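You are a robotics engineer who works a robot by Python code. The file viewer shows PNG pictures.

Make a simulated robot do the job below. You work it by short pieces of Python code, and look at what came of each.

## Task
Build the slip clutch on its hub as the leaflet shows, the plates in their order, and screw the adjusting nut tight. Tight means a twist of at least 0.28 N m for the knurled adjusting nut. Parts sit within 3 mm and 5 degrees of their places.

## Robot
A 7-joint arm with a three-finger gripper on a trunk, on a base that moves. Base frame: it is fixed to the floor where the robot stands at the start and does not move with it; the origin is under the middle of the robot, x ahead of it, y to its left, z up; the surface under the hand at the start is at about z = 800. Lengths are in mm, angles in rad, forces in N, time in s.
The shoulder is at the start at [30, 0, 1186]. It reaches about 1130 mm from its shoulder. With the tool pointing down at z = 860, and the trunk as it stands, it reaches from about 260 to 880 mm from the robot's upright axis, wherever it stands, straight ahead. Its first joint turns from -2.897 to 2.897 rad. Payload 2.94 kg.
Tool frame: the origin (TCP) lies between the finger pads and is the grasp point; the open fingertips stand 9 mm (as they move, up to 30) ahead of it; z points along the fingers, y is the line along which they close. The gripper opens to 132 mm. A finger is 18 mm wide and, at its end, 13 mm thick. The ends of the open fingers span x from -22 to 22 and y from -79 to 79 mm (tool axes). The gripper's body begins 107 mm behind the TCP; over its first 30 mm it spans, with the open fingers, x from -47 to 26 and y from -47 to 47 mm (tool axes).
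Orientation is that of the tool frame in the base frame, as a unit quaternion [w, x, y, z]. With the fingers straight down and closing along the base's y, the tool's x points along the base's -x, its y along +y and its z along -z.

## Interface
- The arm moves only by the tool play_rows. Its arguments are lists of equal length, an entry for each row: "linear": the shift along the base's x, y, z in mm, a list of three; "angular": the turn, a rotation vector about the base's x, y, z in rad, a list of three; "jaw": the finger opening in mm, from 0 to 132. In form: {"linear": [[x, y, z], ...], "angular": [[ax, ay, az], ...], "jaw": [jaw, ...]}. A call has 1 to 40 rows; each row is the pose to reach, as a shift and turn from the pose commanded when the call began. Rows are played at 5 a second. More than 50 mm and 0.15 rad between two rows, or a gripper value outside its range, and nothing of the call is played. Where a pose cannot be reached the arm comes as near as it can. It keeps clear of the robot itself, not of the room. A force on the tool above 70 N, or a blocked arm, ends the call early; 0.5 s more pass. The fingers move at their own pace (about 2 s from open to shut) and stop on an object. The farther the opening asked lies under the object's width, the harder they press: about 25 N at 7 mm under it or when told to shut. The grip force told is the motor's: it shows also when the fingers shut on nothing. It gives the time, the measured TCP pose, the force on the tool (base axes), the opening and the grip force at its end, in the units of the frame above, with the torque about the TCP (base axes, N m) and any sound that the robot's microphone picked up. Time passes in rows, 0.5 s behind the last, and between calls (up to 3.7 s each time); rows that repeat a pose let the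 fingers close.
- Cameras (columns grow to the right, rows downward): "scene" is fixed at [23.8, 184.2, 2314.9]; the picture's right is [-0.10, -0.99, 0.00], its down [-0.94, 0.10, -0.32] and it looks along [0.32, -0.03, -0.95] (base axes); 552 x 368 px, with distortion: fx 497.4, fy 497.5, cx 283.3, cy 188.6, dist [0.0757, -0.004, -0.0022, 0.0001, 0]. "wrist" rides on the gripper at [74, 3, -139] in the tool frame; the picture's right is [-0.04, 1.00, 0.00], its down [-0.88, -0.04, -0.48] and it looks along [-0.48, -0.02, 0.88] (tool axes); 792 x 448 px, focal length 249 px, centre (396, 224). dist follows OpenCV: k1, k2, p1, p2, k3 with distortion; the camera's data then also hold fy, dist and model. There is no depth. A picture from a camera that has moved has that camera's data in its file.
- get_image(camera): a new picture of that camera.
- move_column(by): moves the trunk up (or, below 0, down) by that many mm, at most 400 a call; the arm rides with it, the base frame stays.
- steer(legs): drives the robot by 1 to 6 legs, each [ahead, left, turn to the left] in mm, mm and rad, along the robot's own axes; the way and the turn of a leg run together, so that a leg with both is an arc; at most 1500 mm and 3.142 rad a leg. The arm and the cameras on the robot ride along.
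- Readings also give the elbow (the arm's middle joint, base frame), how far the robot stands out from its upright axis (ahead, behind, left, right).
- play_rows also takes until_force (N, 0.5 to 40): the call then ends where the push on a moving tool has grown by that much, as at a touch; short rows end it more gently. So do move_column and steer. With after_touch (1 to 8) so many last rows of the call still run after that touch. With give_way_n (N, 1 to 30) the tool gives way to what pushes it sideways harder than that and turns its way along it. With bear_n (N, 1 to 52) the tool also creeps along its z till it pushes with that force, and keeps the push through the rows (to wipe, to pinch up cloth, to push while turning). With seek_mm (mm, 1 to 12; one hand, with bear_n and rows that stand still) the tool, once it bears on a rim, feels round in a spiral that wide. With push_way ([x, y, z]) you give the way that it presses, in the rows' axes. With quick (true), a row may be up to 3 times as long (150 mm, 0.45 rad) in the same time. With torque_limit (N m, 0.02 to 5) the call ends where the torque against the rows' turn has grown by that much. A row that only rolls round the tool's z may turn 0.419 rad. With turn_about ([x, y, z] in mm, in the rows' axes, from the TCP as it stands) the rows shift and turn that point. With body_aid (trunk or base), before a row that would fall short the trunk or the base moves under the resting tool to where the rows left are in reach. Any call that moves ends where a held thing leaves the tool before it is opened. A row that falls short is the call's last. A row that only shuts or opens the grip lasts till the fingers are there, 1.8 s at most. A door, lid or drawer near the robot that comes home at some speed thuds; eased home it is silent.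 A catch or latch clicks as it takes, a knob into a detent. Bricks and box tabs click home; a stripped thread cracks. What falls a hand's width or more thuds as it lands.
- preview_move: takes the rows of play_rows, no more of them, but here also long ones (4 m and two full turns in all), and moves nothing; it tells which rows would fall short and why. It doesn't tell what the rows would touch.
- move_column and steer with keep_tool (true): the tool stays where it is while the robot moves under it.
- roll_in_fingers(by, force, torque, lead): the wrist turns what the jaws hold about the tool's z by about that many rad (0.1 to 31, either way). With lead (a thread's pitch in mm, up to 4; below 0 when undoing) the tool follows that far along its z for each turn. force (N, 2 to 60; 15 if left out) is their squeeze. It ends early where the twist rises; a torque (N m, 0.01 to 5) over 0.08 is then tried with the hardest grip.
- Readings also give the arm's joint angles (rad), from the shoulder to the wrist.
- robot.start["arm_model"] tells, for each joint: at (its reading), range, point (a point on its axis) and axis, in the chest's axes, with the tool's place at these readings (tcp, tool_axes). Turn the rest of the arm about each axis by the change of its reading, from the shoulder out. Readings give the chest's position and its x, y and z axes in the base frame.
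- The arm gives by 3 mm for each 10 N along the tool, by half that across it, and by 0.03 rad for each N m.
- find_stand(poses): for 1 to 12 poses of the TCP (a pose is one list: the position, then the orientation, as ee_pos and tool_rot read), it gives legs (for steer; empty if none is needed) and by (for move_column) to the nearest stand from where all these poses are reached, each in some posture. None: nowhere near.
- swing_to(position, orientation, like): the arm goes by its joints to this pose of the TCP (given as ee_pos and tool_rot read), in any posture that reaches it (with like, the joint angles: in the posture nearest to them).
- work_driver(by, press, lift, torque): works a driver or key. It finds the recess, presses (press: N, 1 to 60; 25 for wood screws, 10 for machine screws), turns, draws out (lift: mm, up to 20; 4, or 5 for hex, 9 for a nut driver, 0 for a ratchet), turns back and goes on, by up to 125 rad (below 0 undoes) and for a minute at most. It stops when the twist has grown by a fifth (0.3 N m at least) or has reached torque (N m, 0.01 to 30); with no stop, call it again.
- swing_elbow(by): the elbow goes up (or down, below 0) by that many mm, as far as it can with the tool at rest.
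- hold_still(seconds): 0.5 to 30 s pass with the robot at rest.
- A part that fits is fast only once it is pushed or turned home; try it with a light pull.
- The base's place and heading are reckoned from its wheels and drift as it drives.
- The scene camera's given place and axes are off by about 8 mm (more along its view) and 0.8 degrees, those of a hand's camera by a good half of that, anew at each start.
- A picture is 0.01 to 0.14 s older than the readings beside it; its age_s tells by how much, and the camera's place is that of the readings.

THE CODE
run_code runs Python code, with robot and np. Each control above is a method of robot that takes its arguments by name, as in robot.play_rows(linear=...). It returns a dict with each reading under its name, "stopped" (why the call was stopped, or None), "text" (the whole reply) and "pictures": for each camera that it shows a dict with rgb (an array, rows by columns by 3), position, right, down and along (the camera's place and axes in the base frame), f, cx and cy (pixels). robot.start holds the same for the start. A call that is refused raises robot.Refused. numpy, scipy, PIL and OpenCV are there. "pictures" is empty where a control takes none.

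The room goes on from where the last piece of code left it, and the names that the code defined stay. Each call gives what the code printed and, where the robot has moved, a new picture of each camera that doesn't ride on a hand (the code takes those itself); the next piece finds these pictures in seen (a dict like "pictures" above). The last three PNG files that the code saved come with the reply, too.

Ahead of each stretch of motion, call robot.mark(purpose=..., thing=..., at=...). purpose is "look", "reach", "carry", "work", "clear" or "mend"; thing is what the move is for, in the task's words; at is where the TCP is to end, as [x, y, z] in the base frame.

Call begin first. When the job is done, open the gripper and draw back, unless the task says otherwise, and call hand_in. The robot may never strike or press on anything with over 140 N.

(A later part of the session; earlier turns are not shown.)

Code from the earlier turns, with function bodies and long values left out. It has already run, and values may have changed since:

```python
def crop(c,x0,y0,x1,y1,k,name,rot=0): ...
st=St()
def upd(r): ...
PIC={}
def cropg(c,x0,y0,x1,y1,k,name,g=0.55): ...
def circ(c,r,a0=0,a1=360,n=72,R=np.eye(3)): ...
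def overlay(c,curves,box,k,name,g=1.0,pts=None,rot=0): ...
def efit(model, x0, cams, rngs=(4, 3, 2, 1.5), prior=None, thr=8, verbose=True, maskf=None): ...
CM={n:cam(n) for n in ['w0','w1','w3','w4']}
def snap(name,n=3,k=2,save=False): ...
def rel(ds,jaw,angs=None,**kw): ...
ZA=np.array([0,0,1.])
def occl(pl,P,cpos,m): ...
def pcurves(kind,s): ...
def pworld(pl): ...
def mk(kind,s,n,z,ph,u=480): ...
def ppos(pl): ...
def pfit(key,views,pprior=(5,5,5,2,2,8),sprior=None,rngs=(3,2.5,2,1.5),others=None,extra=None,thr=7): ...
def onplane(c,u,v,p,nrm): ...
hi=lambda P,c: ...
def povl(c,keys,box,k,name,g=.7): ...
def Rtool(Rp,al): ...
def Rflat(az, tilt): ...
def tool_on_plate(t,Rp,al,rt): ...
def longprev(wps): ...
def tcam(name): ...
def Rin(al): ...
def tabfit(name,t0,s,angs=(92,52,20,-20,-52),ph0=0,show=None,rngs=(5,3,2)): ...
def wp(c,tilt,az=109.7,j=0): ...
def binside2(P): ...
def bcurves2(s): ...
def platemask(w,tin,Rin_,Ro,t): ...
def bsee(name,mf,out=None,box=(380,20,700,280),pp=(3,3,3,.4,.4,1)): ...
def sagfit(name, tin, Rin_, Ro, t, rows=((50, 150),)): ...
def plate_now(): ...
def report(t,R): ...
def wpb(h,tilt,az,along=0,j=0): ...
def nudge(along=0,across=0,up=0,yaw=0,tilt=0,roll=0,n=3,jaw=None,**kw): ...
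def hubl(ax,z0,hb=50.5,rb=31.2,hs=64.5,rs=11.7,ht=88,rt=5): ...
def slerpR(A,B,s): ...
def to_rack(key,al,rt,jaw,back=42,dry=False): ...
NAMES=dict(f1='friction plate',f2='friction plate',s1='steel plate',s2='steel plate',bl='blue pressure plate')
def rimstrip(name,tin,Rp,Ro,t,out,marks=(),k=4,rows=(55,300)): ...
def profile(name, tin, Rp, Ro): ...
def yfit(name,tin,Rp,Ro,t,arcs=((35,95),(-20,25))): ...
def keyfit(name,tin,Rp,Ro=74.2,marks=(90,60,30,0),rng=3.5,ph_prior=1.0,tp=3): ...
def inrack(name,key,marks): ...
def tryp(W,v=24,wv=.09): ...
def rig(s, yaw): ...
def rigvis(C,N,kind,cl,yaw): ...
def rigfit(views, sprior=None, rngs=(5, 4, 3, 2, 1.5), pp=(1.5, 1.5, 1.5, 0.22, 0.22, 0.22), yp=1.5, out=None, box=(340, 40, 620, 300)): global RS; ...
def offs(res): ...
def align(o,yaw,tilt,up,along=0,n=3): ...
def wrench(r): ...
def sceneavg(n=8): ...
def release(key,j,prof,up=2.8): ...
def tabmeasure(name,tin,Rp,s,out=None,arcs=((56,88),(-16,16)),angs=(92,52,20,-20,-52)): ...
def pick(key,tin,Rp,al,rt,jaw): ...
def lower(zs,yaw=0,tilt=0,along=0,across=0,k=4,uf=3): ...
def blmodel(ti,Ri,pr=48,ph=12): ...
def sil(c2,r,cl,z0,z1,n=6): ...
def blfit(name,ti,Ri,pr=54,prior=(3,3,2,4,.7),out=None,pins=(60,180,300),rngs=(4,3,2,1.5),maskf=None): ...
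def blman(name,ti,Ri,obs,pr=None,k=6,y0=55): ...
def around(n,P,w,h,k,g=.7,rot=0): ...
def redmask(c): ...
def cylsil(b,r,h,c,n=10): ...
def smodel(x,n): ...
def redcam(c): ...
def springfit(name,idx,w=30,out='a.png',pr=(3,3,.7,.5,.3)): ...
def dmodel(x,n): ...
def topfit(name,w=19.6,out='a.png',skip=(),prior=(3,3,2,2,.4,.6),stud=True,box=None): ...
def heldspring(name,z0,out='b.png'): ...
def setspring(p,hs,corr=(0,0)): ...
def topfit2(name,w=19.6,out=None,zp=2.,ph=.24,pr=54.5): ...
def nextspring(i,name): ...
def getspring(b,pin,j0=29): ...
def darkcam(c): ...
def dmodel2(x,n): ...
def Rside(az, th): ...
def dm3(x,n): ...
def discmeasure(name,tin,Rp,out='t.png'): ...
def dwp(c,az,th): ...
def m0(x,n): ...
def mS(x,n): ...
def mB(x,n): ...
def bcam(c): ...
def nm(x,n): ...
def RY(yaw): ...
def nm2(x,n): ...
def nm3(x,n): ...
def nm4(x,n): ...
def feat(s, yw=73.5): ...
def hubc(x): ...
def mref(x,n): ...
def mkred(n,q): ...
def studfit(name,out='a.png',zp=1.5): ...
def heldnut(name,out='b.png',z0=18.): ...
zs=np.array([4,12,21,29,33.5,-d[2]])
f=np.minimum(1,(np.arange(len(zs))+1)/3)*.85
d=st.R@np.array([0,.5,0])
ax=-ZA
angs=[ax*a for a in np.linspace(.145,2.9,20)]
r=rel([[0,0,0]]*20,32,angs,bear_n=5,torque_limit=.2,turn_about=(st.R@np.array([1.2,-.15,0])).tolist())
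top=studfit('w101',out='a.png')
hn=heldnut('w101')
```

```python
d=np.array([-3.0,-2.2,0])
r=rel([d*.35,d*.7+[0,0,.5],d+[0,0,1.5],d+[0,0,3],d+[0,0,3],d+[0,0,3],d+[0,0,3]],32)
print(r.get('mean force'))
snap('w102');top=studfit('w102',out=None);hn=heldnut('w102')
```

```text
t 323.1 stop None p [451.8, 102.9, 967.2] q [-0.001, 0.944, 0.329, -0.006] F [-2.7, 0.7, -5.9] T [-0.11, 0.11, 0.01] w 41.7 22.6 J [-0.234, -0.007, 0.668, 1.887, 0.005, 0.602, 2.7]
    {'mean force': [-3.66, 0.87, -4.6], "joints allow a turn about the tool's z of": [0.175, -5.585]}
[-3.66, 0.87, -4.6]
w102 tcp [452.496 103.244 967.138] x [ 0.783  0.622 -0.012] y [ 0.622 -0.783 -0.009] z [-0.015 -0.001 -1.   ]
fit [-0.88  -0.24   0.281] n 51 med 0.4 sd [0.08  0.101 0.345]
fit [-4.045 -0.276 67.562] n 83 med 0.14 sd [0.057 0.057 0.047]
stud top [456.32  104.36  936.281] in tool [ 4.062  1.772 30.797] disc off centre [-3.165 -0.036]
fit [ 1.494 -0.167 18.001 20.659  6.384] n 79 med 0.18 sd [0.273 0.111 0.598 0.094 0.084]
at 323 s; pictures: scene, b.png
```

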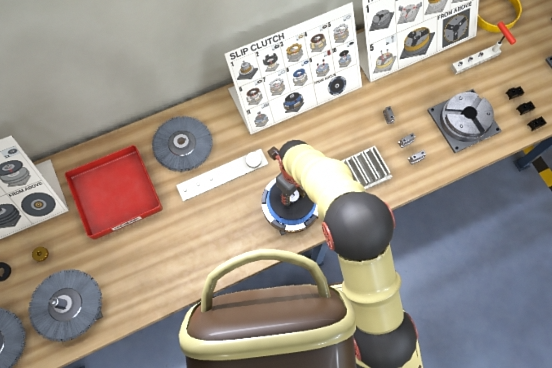

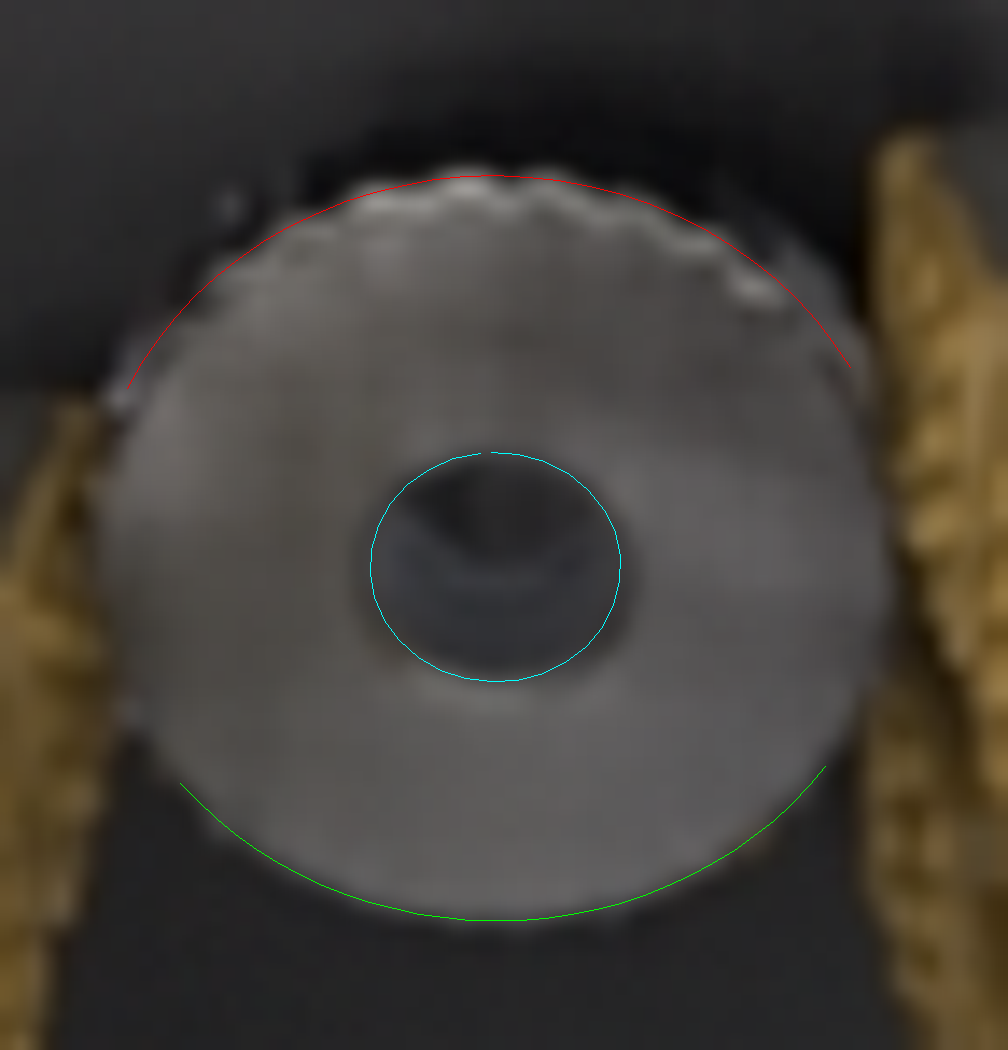

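```python
d=[2.0,1.8,-1.0]
ang=[0,0,0,.2,.55,.95,1.35,1.75,2.15,2.55,2.8,2.9]
ds=[[0,0,0],[0,0,0]]+[d]*(len(ang)-2)
try:
    r=rel(ds,51,[ZA*a for a in ang])
except robot.Refused as e: print('refused',e)
snap('w103');top=studfit('w103',out=None);hn=heldnut('w103')
```

```text
t 326.7 stop None p [456.1, 103.3, 968.9] q [0.001, -0.217, 0.976, -0.001] F [-0.2, 1.2, 0.5] T [0.0, -0.01, 0.01] w 50.6 0.0 J [-0.241, -0.009, 0.665, 1.892, -0.003, 0.588, -0.194]
    {"joints allow a turn about the tool's z of": [3.142, -2.793]}
w103 tcp [455.102 103.866 968.238] x [-0.907 -0.422 -0.   ] y [-0.422  0.907 -0.003] z [ 0.002 -0.002 -1.   ]
fit [-0.492  0.304  0.349] n 146 med 0.27 sd [0.051 0.055 0.178]
fit [-0.817  0.117 67.416] n 83 med 0.1 sd [0.053 0.051 0.041]
stud top [456.708 104.904 936.349] in tool [-1.881  0.352 31.89 ] disc off centre [-0.325 -0.186]
fit [-1.643  0.331 17.996 20.04   6.933] n 82 med 0.11 sd [0.284 0.053 0.596 0.085 0.074]
at 327 s; pictures: scene, b.png
```

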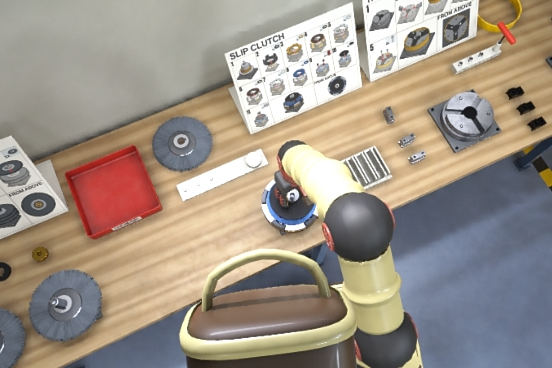

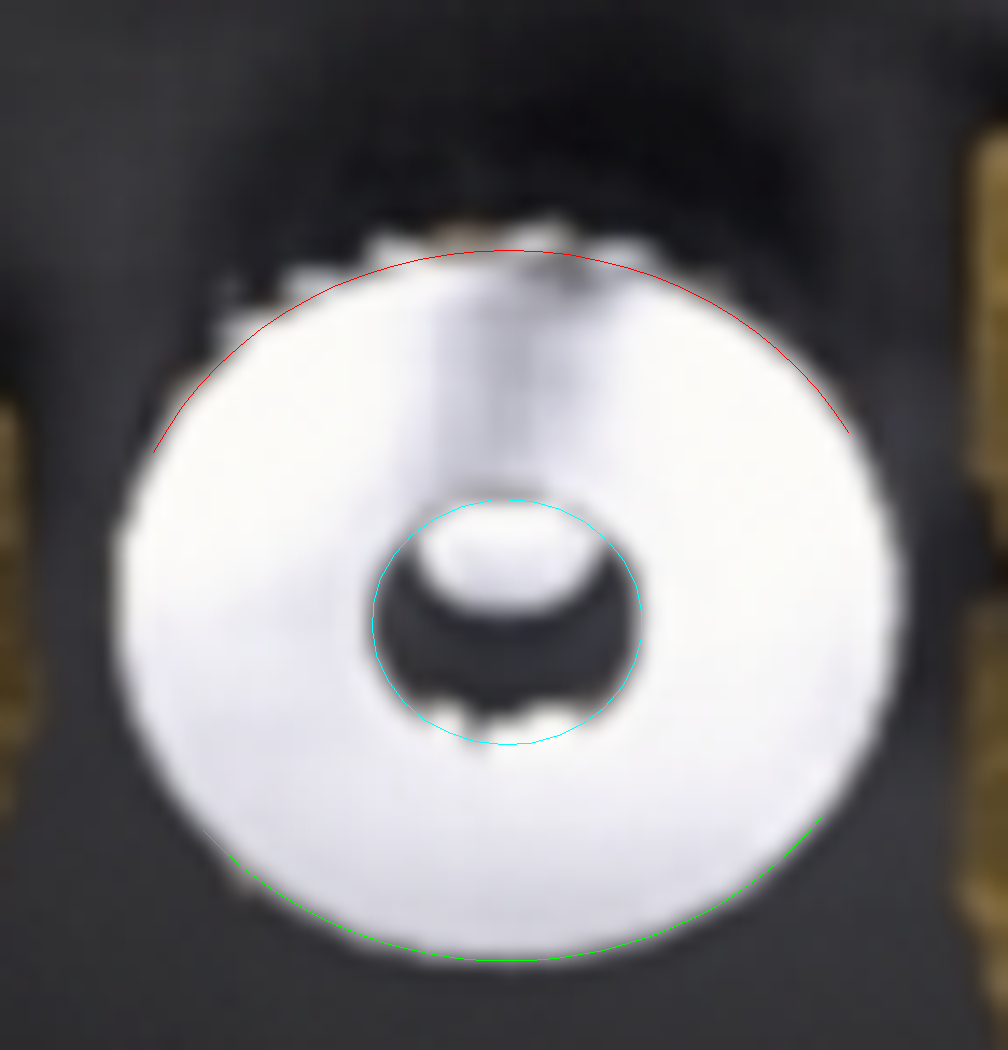

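```python
r=robot.roll_in_fingers(by=31,force=15,torque=.38,lead=1.5)
print(r['text']);upd(r);st.jaw=r['gripper_width']
snap('w104',save=True);top=studfit('w104',out=None);hn=heldnut('w104')
```

```text
clock: 387.7
ee_pos: [455.1, 104.4, 965.0]
tool_rot: [-0.004, 0.926, 0.379, -0.004]
contact_force: [-0.2, 0.1, -0.7]
mean force: [-0.15, -0.32, -0.35]
wrist_torque: [0.02, -0.04, -0.01]
gripper_width: 61.6
grip_force: 0.1
joint angles: [-0.236, 0.005, 0.663, 1.887, 0.014, 0.592, 2.588]
elbow: [193.5, 39.6, 1555.3]
trunk travel left (down, up): [-247.0, 293.0]
robot x, y, heading: [2.3, -0.6, -0.002]
stands out: [535.0, 270.0, 274.0, 270.0]
chest position: [4.4, 1.3, 1183.2]
chest axes: [[1.0, 0.0, -0.0035], [0.0, 1.0, -0.0016], [0.0035, 0.0016, 1.0]]
fingers rolled: 18.5
strokes: 7
w104 tcp [455.737 105.96  964.913] x [ 0.713  0.701 -0.002] y [ 0.701 -0.713 -0.011] z [-0.009  0.006 -1.   ]
fit [-3.077 -0.009  0.553] n 147 med 0.26 sd [0.046 0.061 0.149]
fit [-2.865  0.118 67.56 ] n 82 med 0.11 sd [0.052 0.054 0.042]
stud top [454.123 104.591 936.553] in tool [-2.046  0.149 28.365] disc off centre [0.212 0.128]
fit [-0.614  0.274 17.978 20.332  6.194] n 82 med 0.12 sd [0.277 0.08  0.59  0.087 0.074]
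at 388 s; pictures: scene, w104.png, b.png
```

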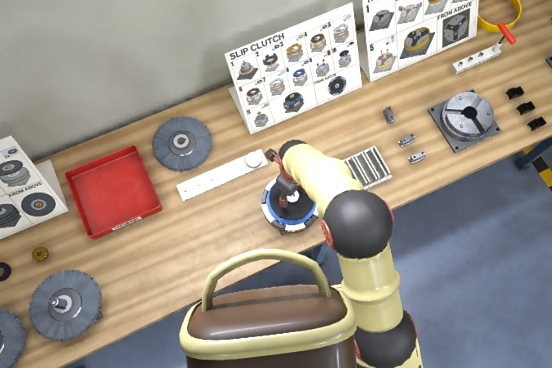

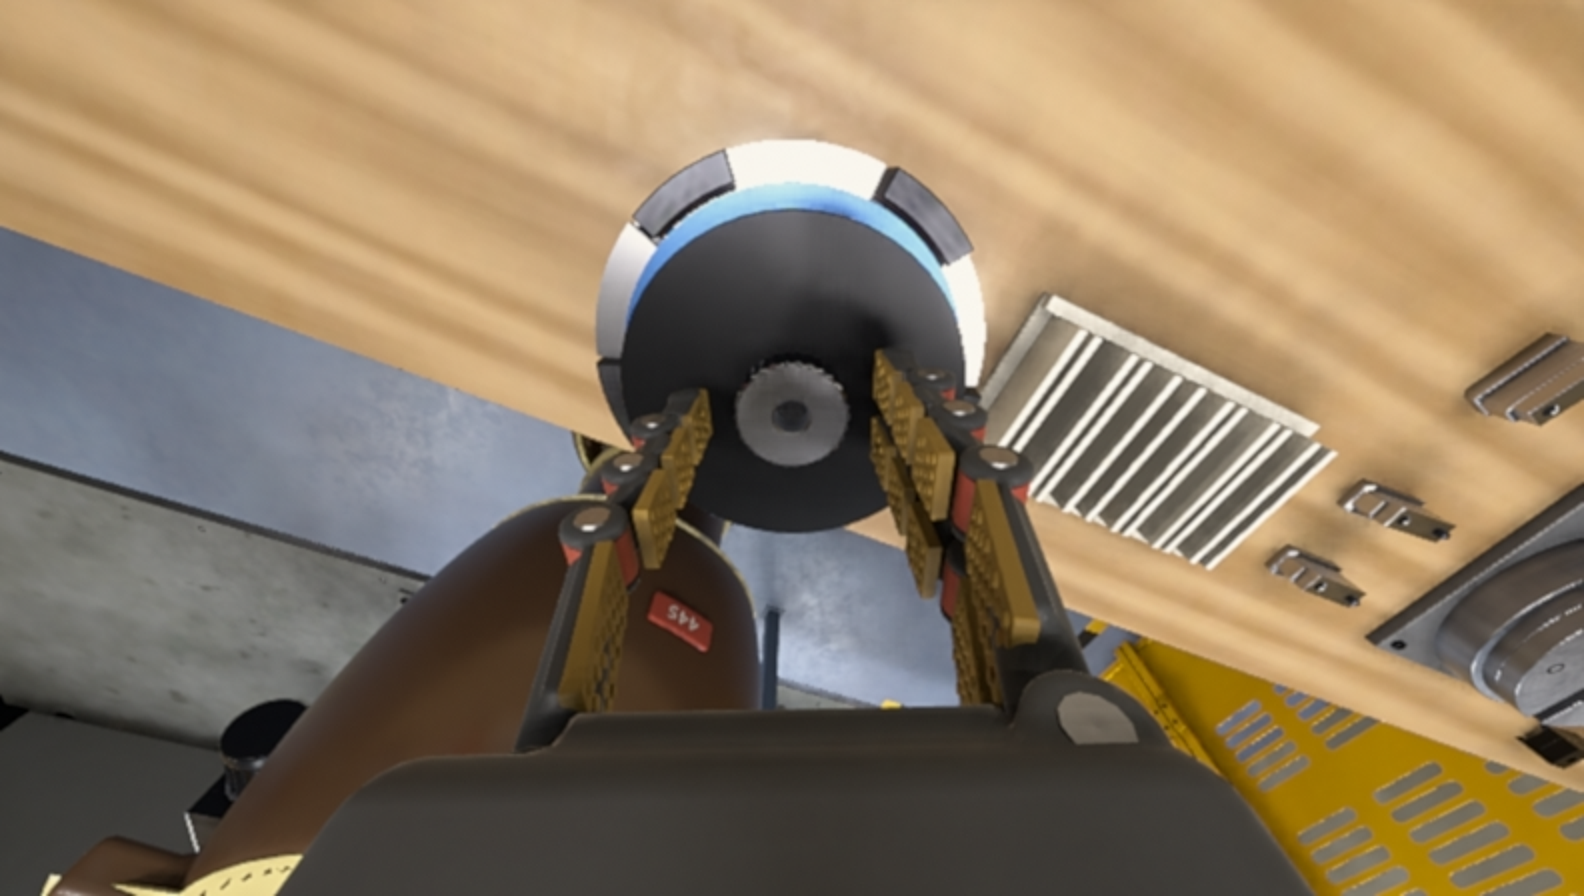

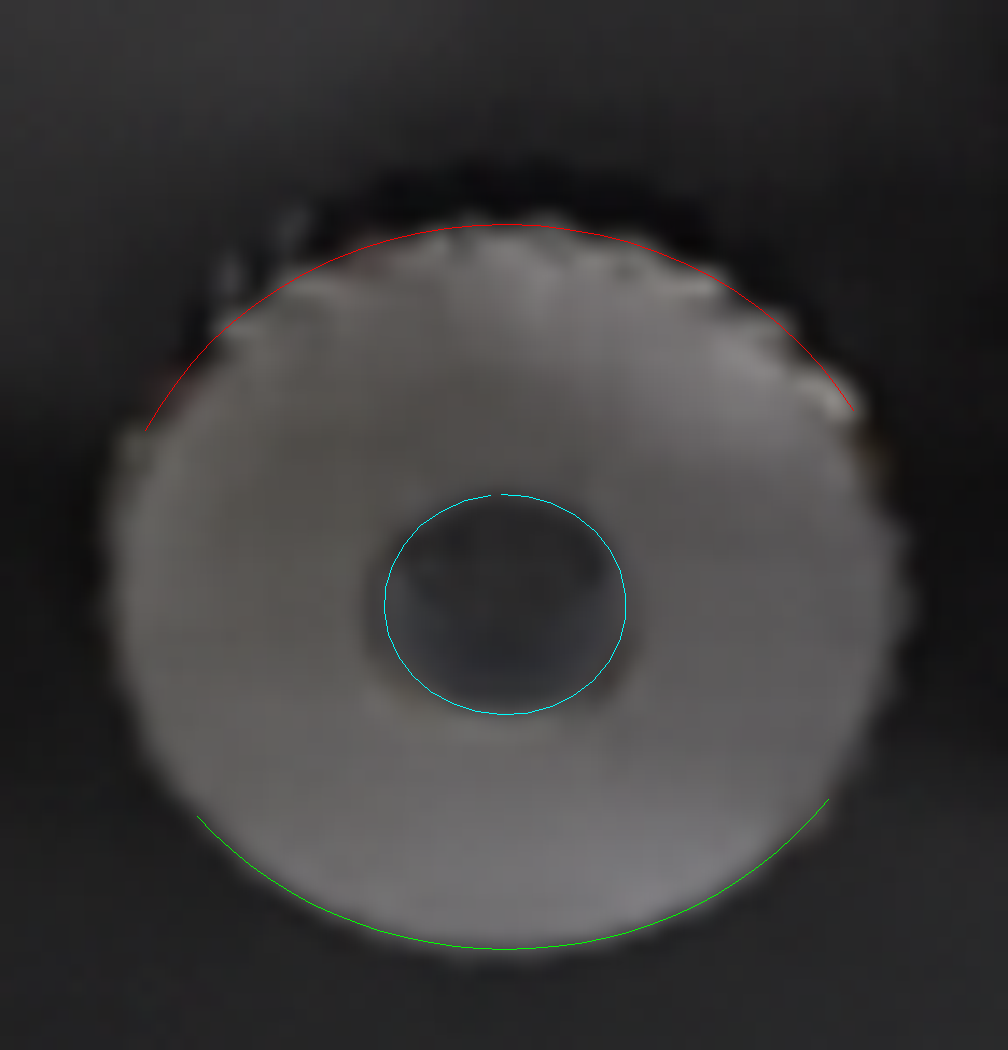

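```python
robot.mark(purpose='work', thing=NAMES['nut'], at=[455.3,104.8,960.0])
r=robot.roll_in_fingers(by=31,force=15,torque=.38,lead=1.5)
print(r['text'])
upd(r); st.jaw=r['gripper_width']
print(st.p, st.jaw)
snap('w105',save='w.png')
```

```text
clock: 421.4
ee_pos: [455.3, 104.5, 965.8]
tool_rot: [-0.002, -0.182, 0.983, 0.002]
contact_force: [0.4, -0.4, -0.4]
mean force: [0.09, -0.09, -0.1]
wrist_torque: [-0.02, 0.04, 0.01]
gripper_width: 61.6
grip_force: 0.1
joint angles: [-0.237, 0.005, 0.661, 1.892, 0.007, 0.585, -0.138]
elbow: [198.9, 38.4, 1555.4]
trunk travel left (down, up): [-247.0, 293.0]
robot x, y, heading: [2.3, -0.6, -0.002]
stands out: [516.0, 270.0, 274.0, 270.0]
chest position: [4.4, 1.4, 1183.2]
chest axes: [[1.0, 0.0, -0.0035], [0.0, 1.0, -0.0017], [0.0035, 0.0017, 1.0]]
fingers rolled: 4.067
strokes: 4
stopped: the twist at the wrist rose to the torque asked for
[455.3 104.5 965.8] 61.6
w105 tcp [454.718 104.551 964.049] x [-0.933 -0.359  0.006] y [-0.359  0.933  0.005] z [-0.007  0.003 -1.   ]
at 421 s; pictures: scene, w105.png
```

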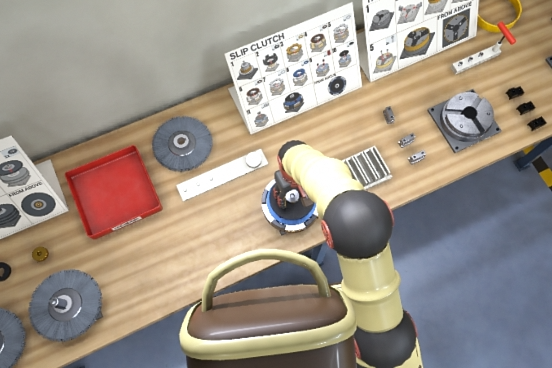

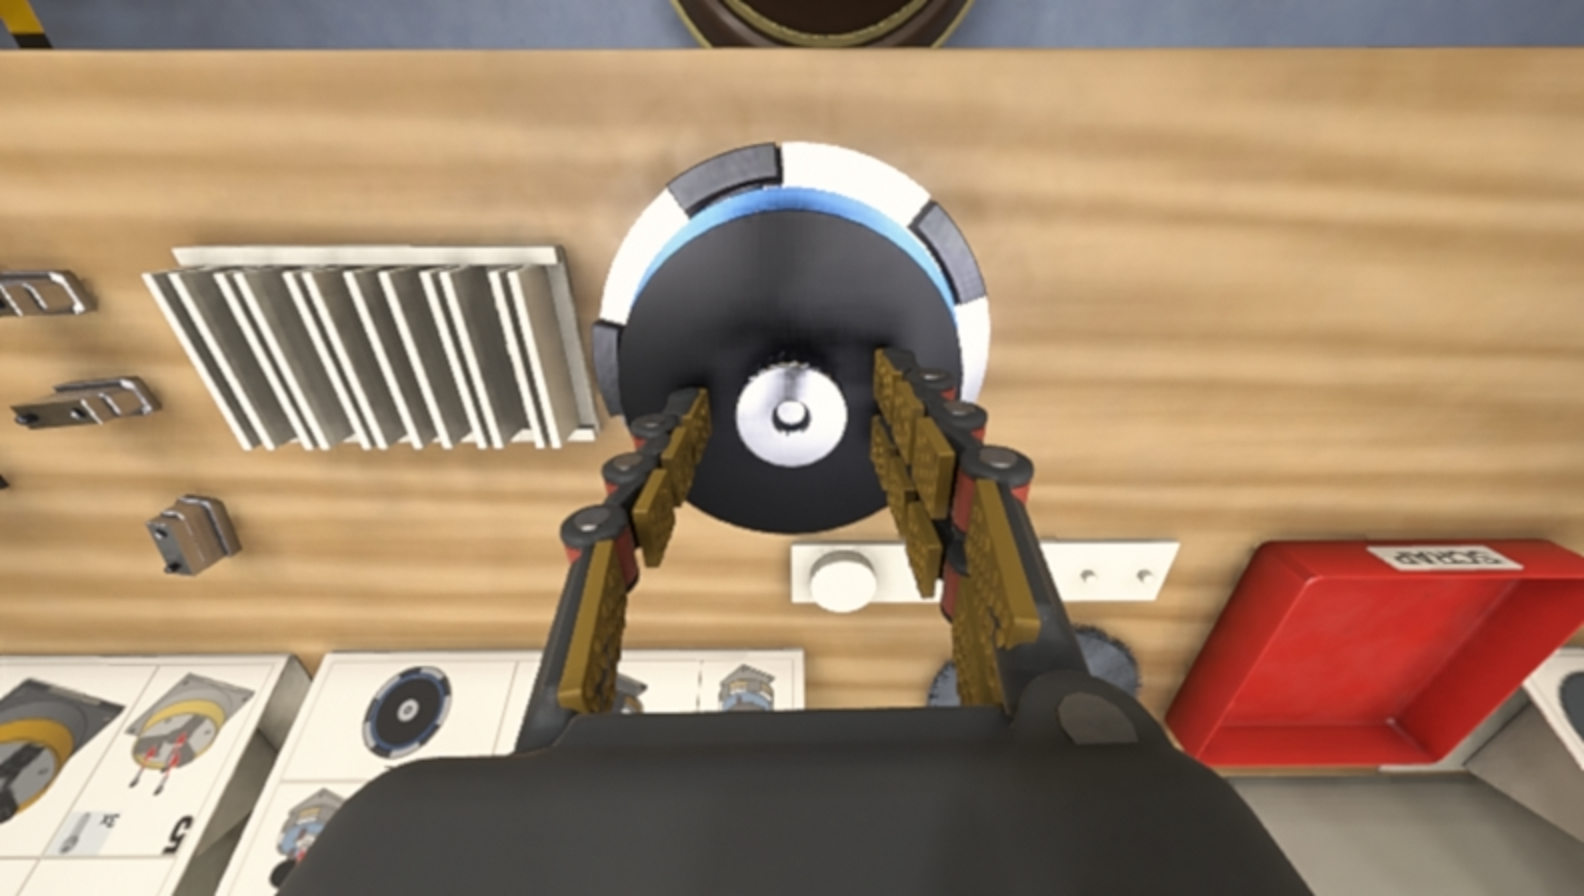

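```python
import inspect
print(studfit('w105',out='f.png'))
print(heldnut('w105'))
```

```text
fit [-0.291  0.95   0.302] n 140 med 0.27 sd [0.049 0.056 0.166]
fit [-0.568  0.682 67.398] n 83 med 0.11 sd [0.053 0.053 0.041]
stud top [456.909 105.55  936.302] in tool [-2.569  0.003 27.732] disc off centre [-0.277 -0.268]
[456.909 105.55  936.302]
fit [-1.444 -0.067 18.007 19.826  6.757] n 81 med 0.1 sd [0.284 0.053 0.599 0.085 0.066]
[-1.444 -0.067 18.007]
at 421 s; pictures: f.png, b.png
```

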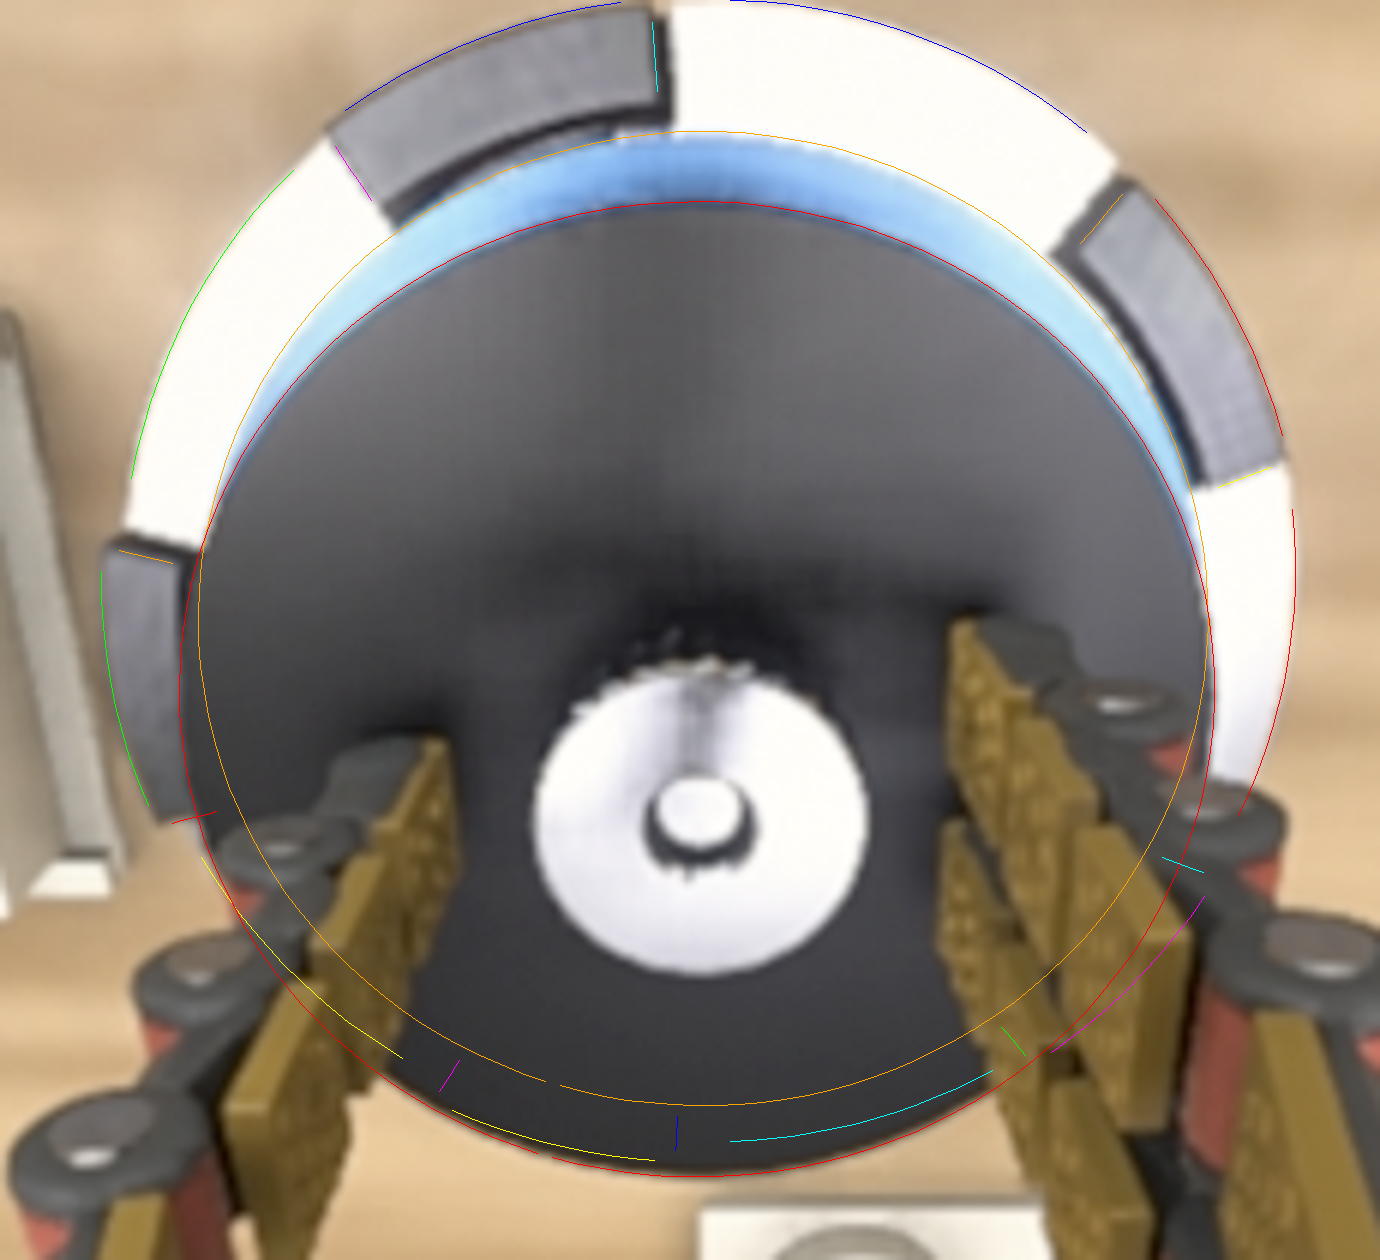

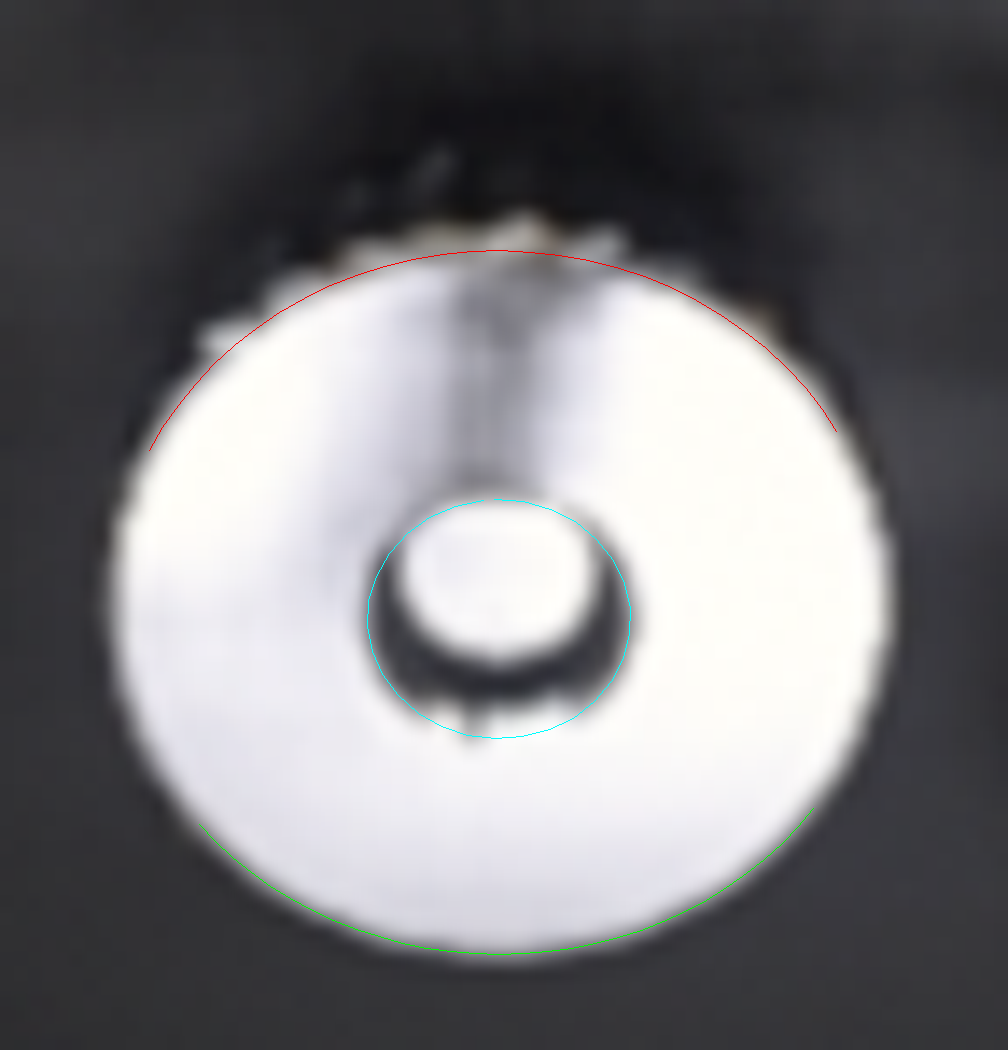

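```python
print([k for k in PIC][-22:])
for k in list(PIC)[-14:]:
    print(k, np.round(PIC[k]['p'],1))
c=snap('w106',n=16)
cropg(PIC['w106'],355,150,440,245,12,'a.png',0.45)
S=sceneavg(8)
crop(S,262,168,322,228,16,'s.png')
```

```text
['w84', 'w85', 'w86', 'w87', 'w88', 'w89', 'w90', 'w91', 'w92', 'w93', 'w94', 'w95', 'w96', 'w97', 'w98', 'w99', 'w100', 'w101', 'w102', 'w103', 'w104', 'w105']
w92 [658.  142.6 869.5]
w93 [494.6  38.2 949.1]
w94 [493.2  41.1 923.8]
w95 [512.1  10.9 923.1]
w96 [276.3 620.8 867.7]
w97 [276.3 628.8 833.2]
w98 [ 455.9  105.8 1010. ]
w99 [459.  104.3 975.1]
w100 [457.3 106.3 968.4]
w101 [453.2 102.4 967.1]
w102 [452.5 103.2 967.1]
w103 [455.1 103.9 968.2]
w104 [455.7 106.  964.9]
w105 [454.7 104.6 964. ]
w106 tcp [454.718 104.551 964.049] x [-0.933 -0.359  0.006] y [-0.359  0.933  0.005] z [-0.007  0.003 -1.   ]
at 421 s; pictures: a.png, s.png
```

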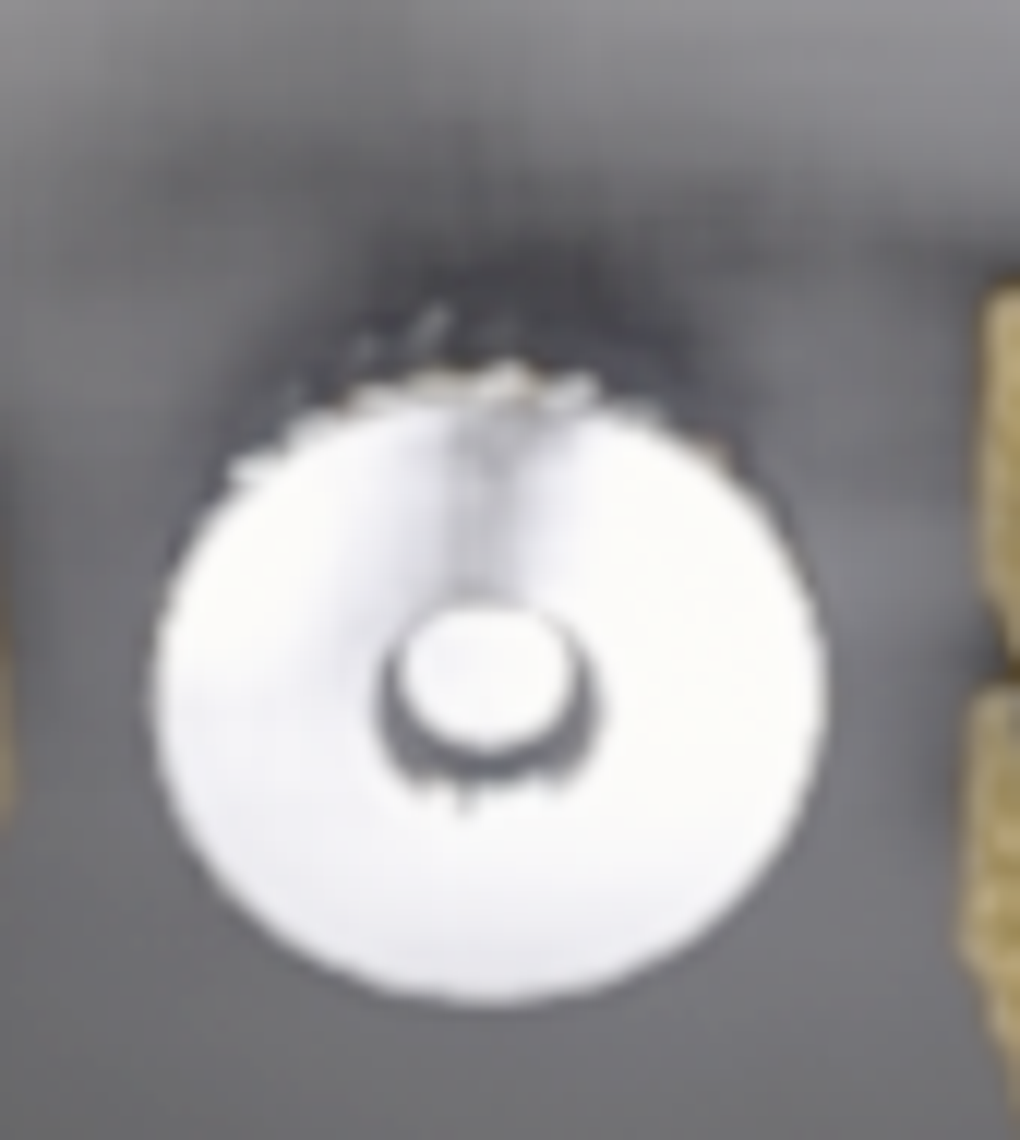

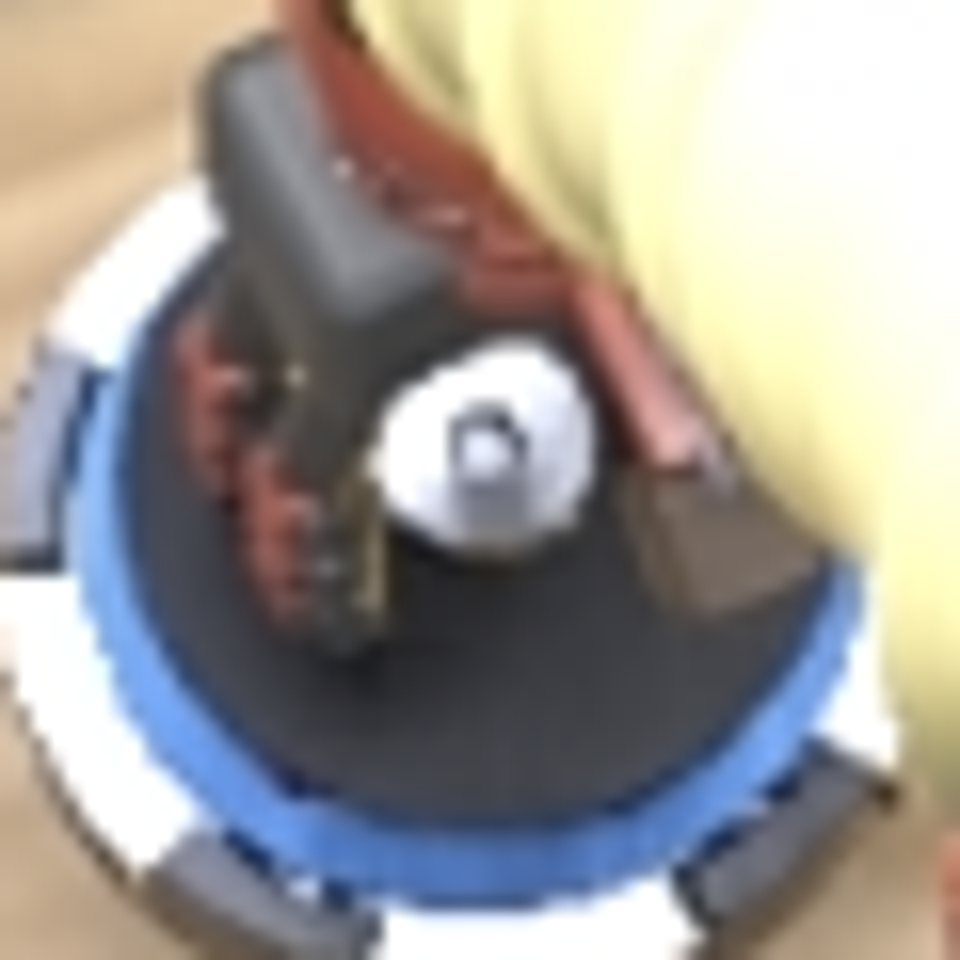

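```python
for k in ['w98','w99','w100','w101','w102','w103','w104','w106']:
    c=tcam(k)
    def md(x,n): return [circ(x[:3],20.3,30,330,60)]
    x=efit(md,[-1.5,0,19],{k:c},rngs=(3,2,1.5),prior=[3,3,6],thr=10,verbose=False)
    print(k,np.round(x,2),'top world',np.round(PIC[k]['p']+PIC[k]['R']@x,1))
cropg(PIC['w96'],330,110,470,260,7,'a.png',0.8)
cropg(PIC['w97'],330,130,470,260,7,'b.png',0.8)
cropg(PIC['w98'],330,130,470,260,7,'c.png',0.6)
```

```text
w98 [ 0.72 -0.17 19.1 ] top world [455.3 105.3 990.9]
w99 [ 0.67 -0.17 19.22] top world [458.4 103.8 955.9]
w100 [ 0.65 -0.18 19.39] top world [456.7 105.9 949. ]
w101 [-0.67 -0.22 20.83] top world [452.1 102.1 946.3]
w102 [-0.57 -0.25 20.65] top world [451.6 103.1 946.5]
w103 [-2.69  0.33 20.26] top world [457.4 105.3 948. ]
w104 [-0.7   0.41 18.05] top world [455.4 105.3 946.9]
w106 [-3.16 -0.1  21.82] top world [457.5 105.6 942.2]
at 421 s; pictures: a.png, b.png, c.png
```

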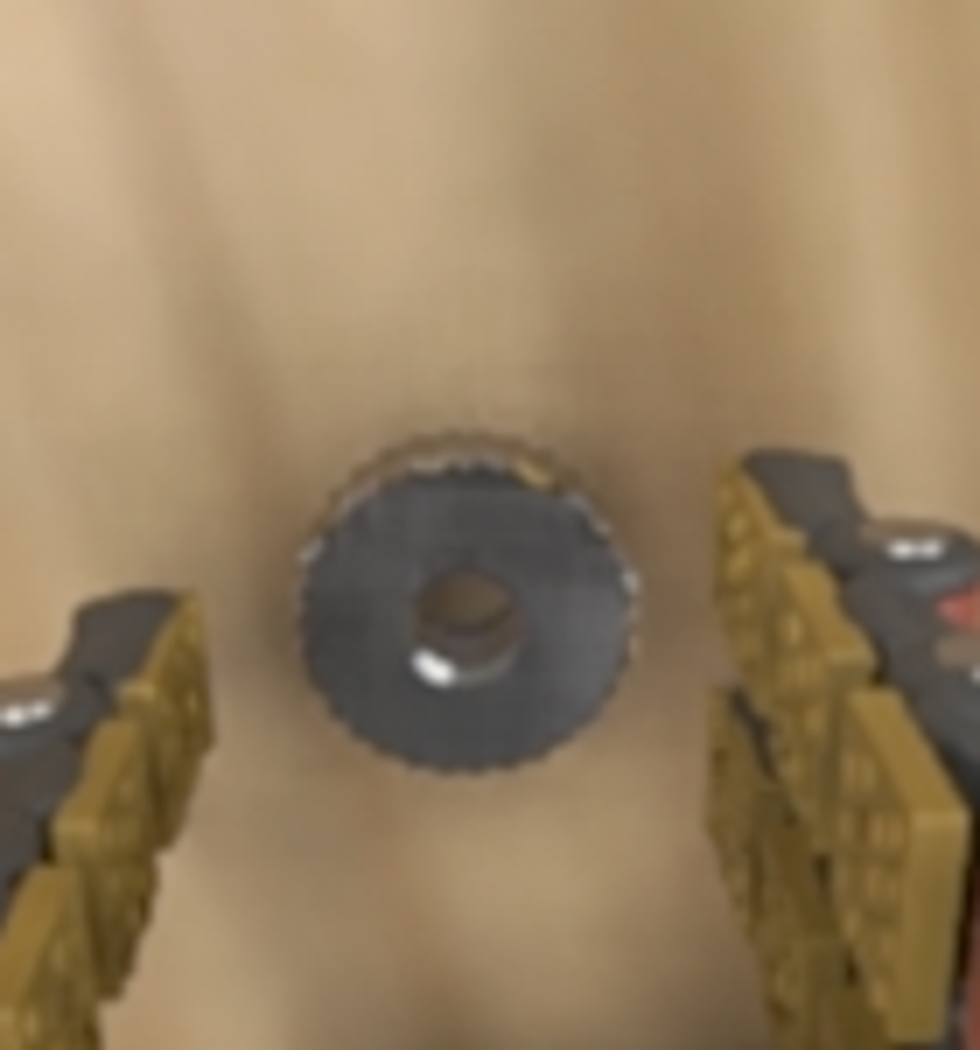

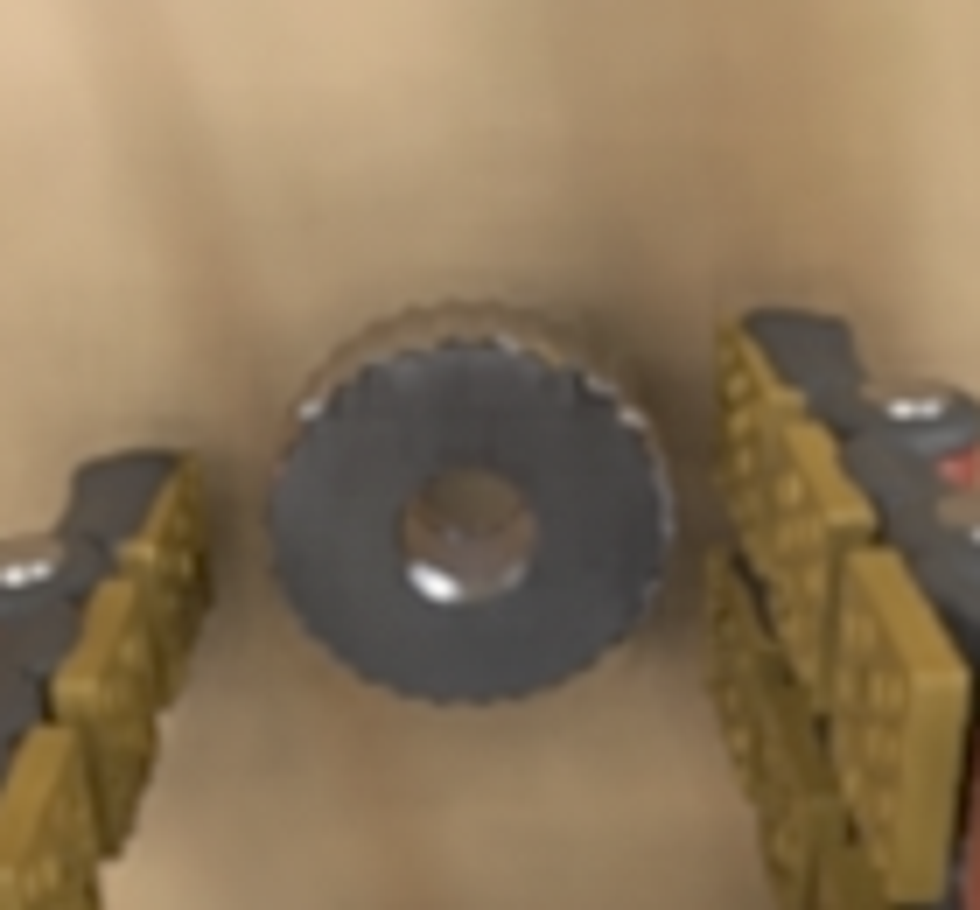

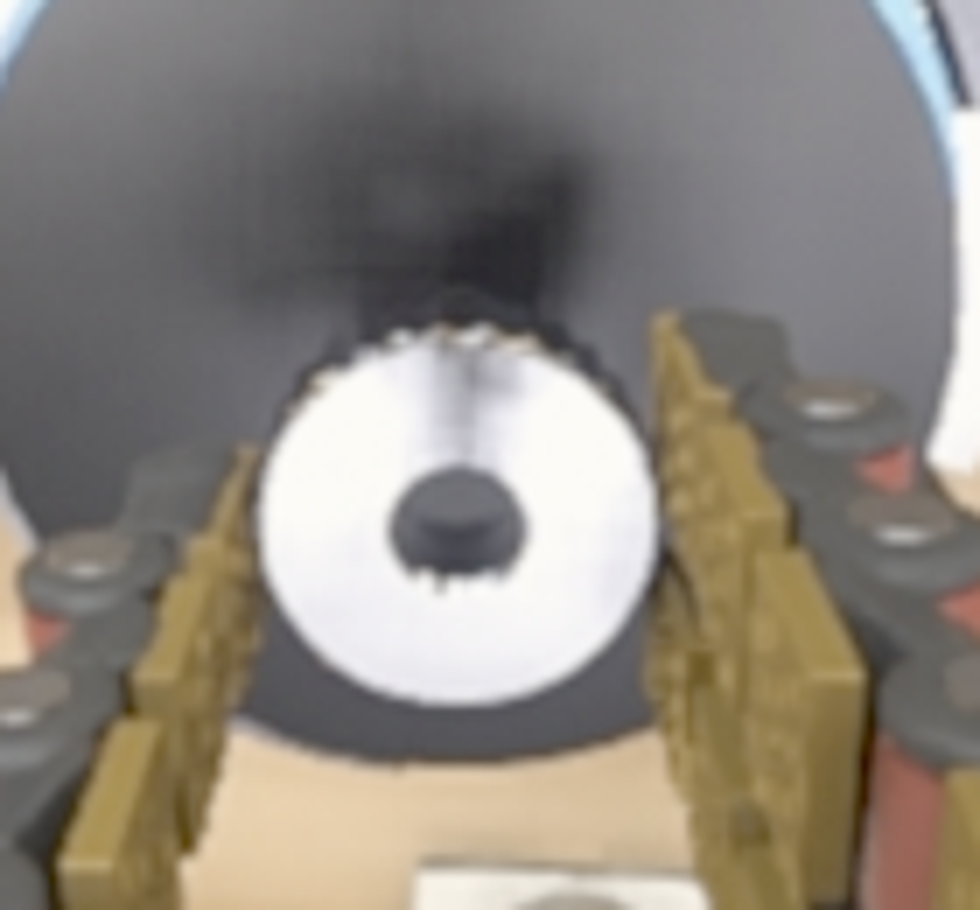

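```python
# nut on the table: top circle and bottom near edge
cams={k:CM[k] for k in('w96','w97')}
for k in cams: print(k,PIC[k]['R'][:,0],PIC[k]['R'][:,2])
def mdn(x,n):
    az=np.degrees(np.arctan2(*(CM[n]['position'][:2]-x[:2])[::-1])) if 'position' in CM[n] else 0
    return [circ([x[0],x[1],x[2]],x[3],az+60,az+300,50),circ([x[0],x[1],x[4]],x[3],az-40,az+40,24),circ([x[0],x[1],x[2]],x[5],0,355,30)]
p97=PIC['w97']['p']
x=efit(mdn,[p97[0],p97[1],815,20.5,801,7],cams,rngs=(3,2,1.5),prior=[3,3,5,2,5,1],thr=6)
overlay(CM['w97'],mdn(x,'w97'),(355,160,440,245),12,'a.png',.9)
cropg(PIC['w95'],250,60,560,330,4,'b.png',0.55)
cropg(PIC['w99'],340,140,450,250,9,'c.png',0.5)
```

```text
w96 [ 0.084 -0.996  0.006] [ 0.001 -0.006 -1.   ]
w97 [ 0.094 -0.996 -0.002] [-0.     0.002 -1.   ]
fit [275.104 636.274 797.803  21.963 779.997   8.008] n 184 med 0.23 sd [0.07  0.869 1.967 0.226 2.214 0.118]
at 421 s; pictures: a.png, b.png, c.png
```

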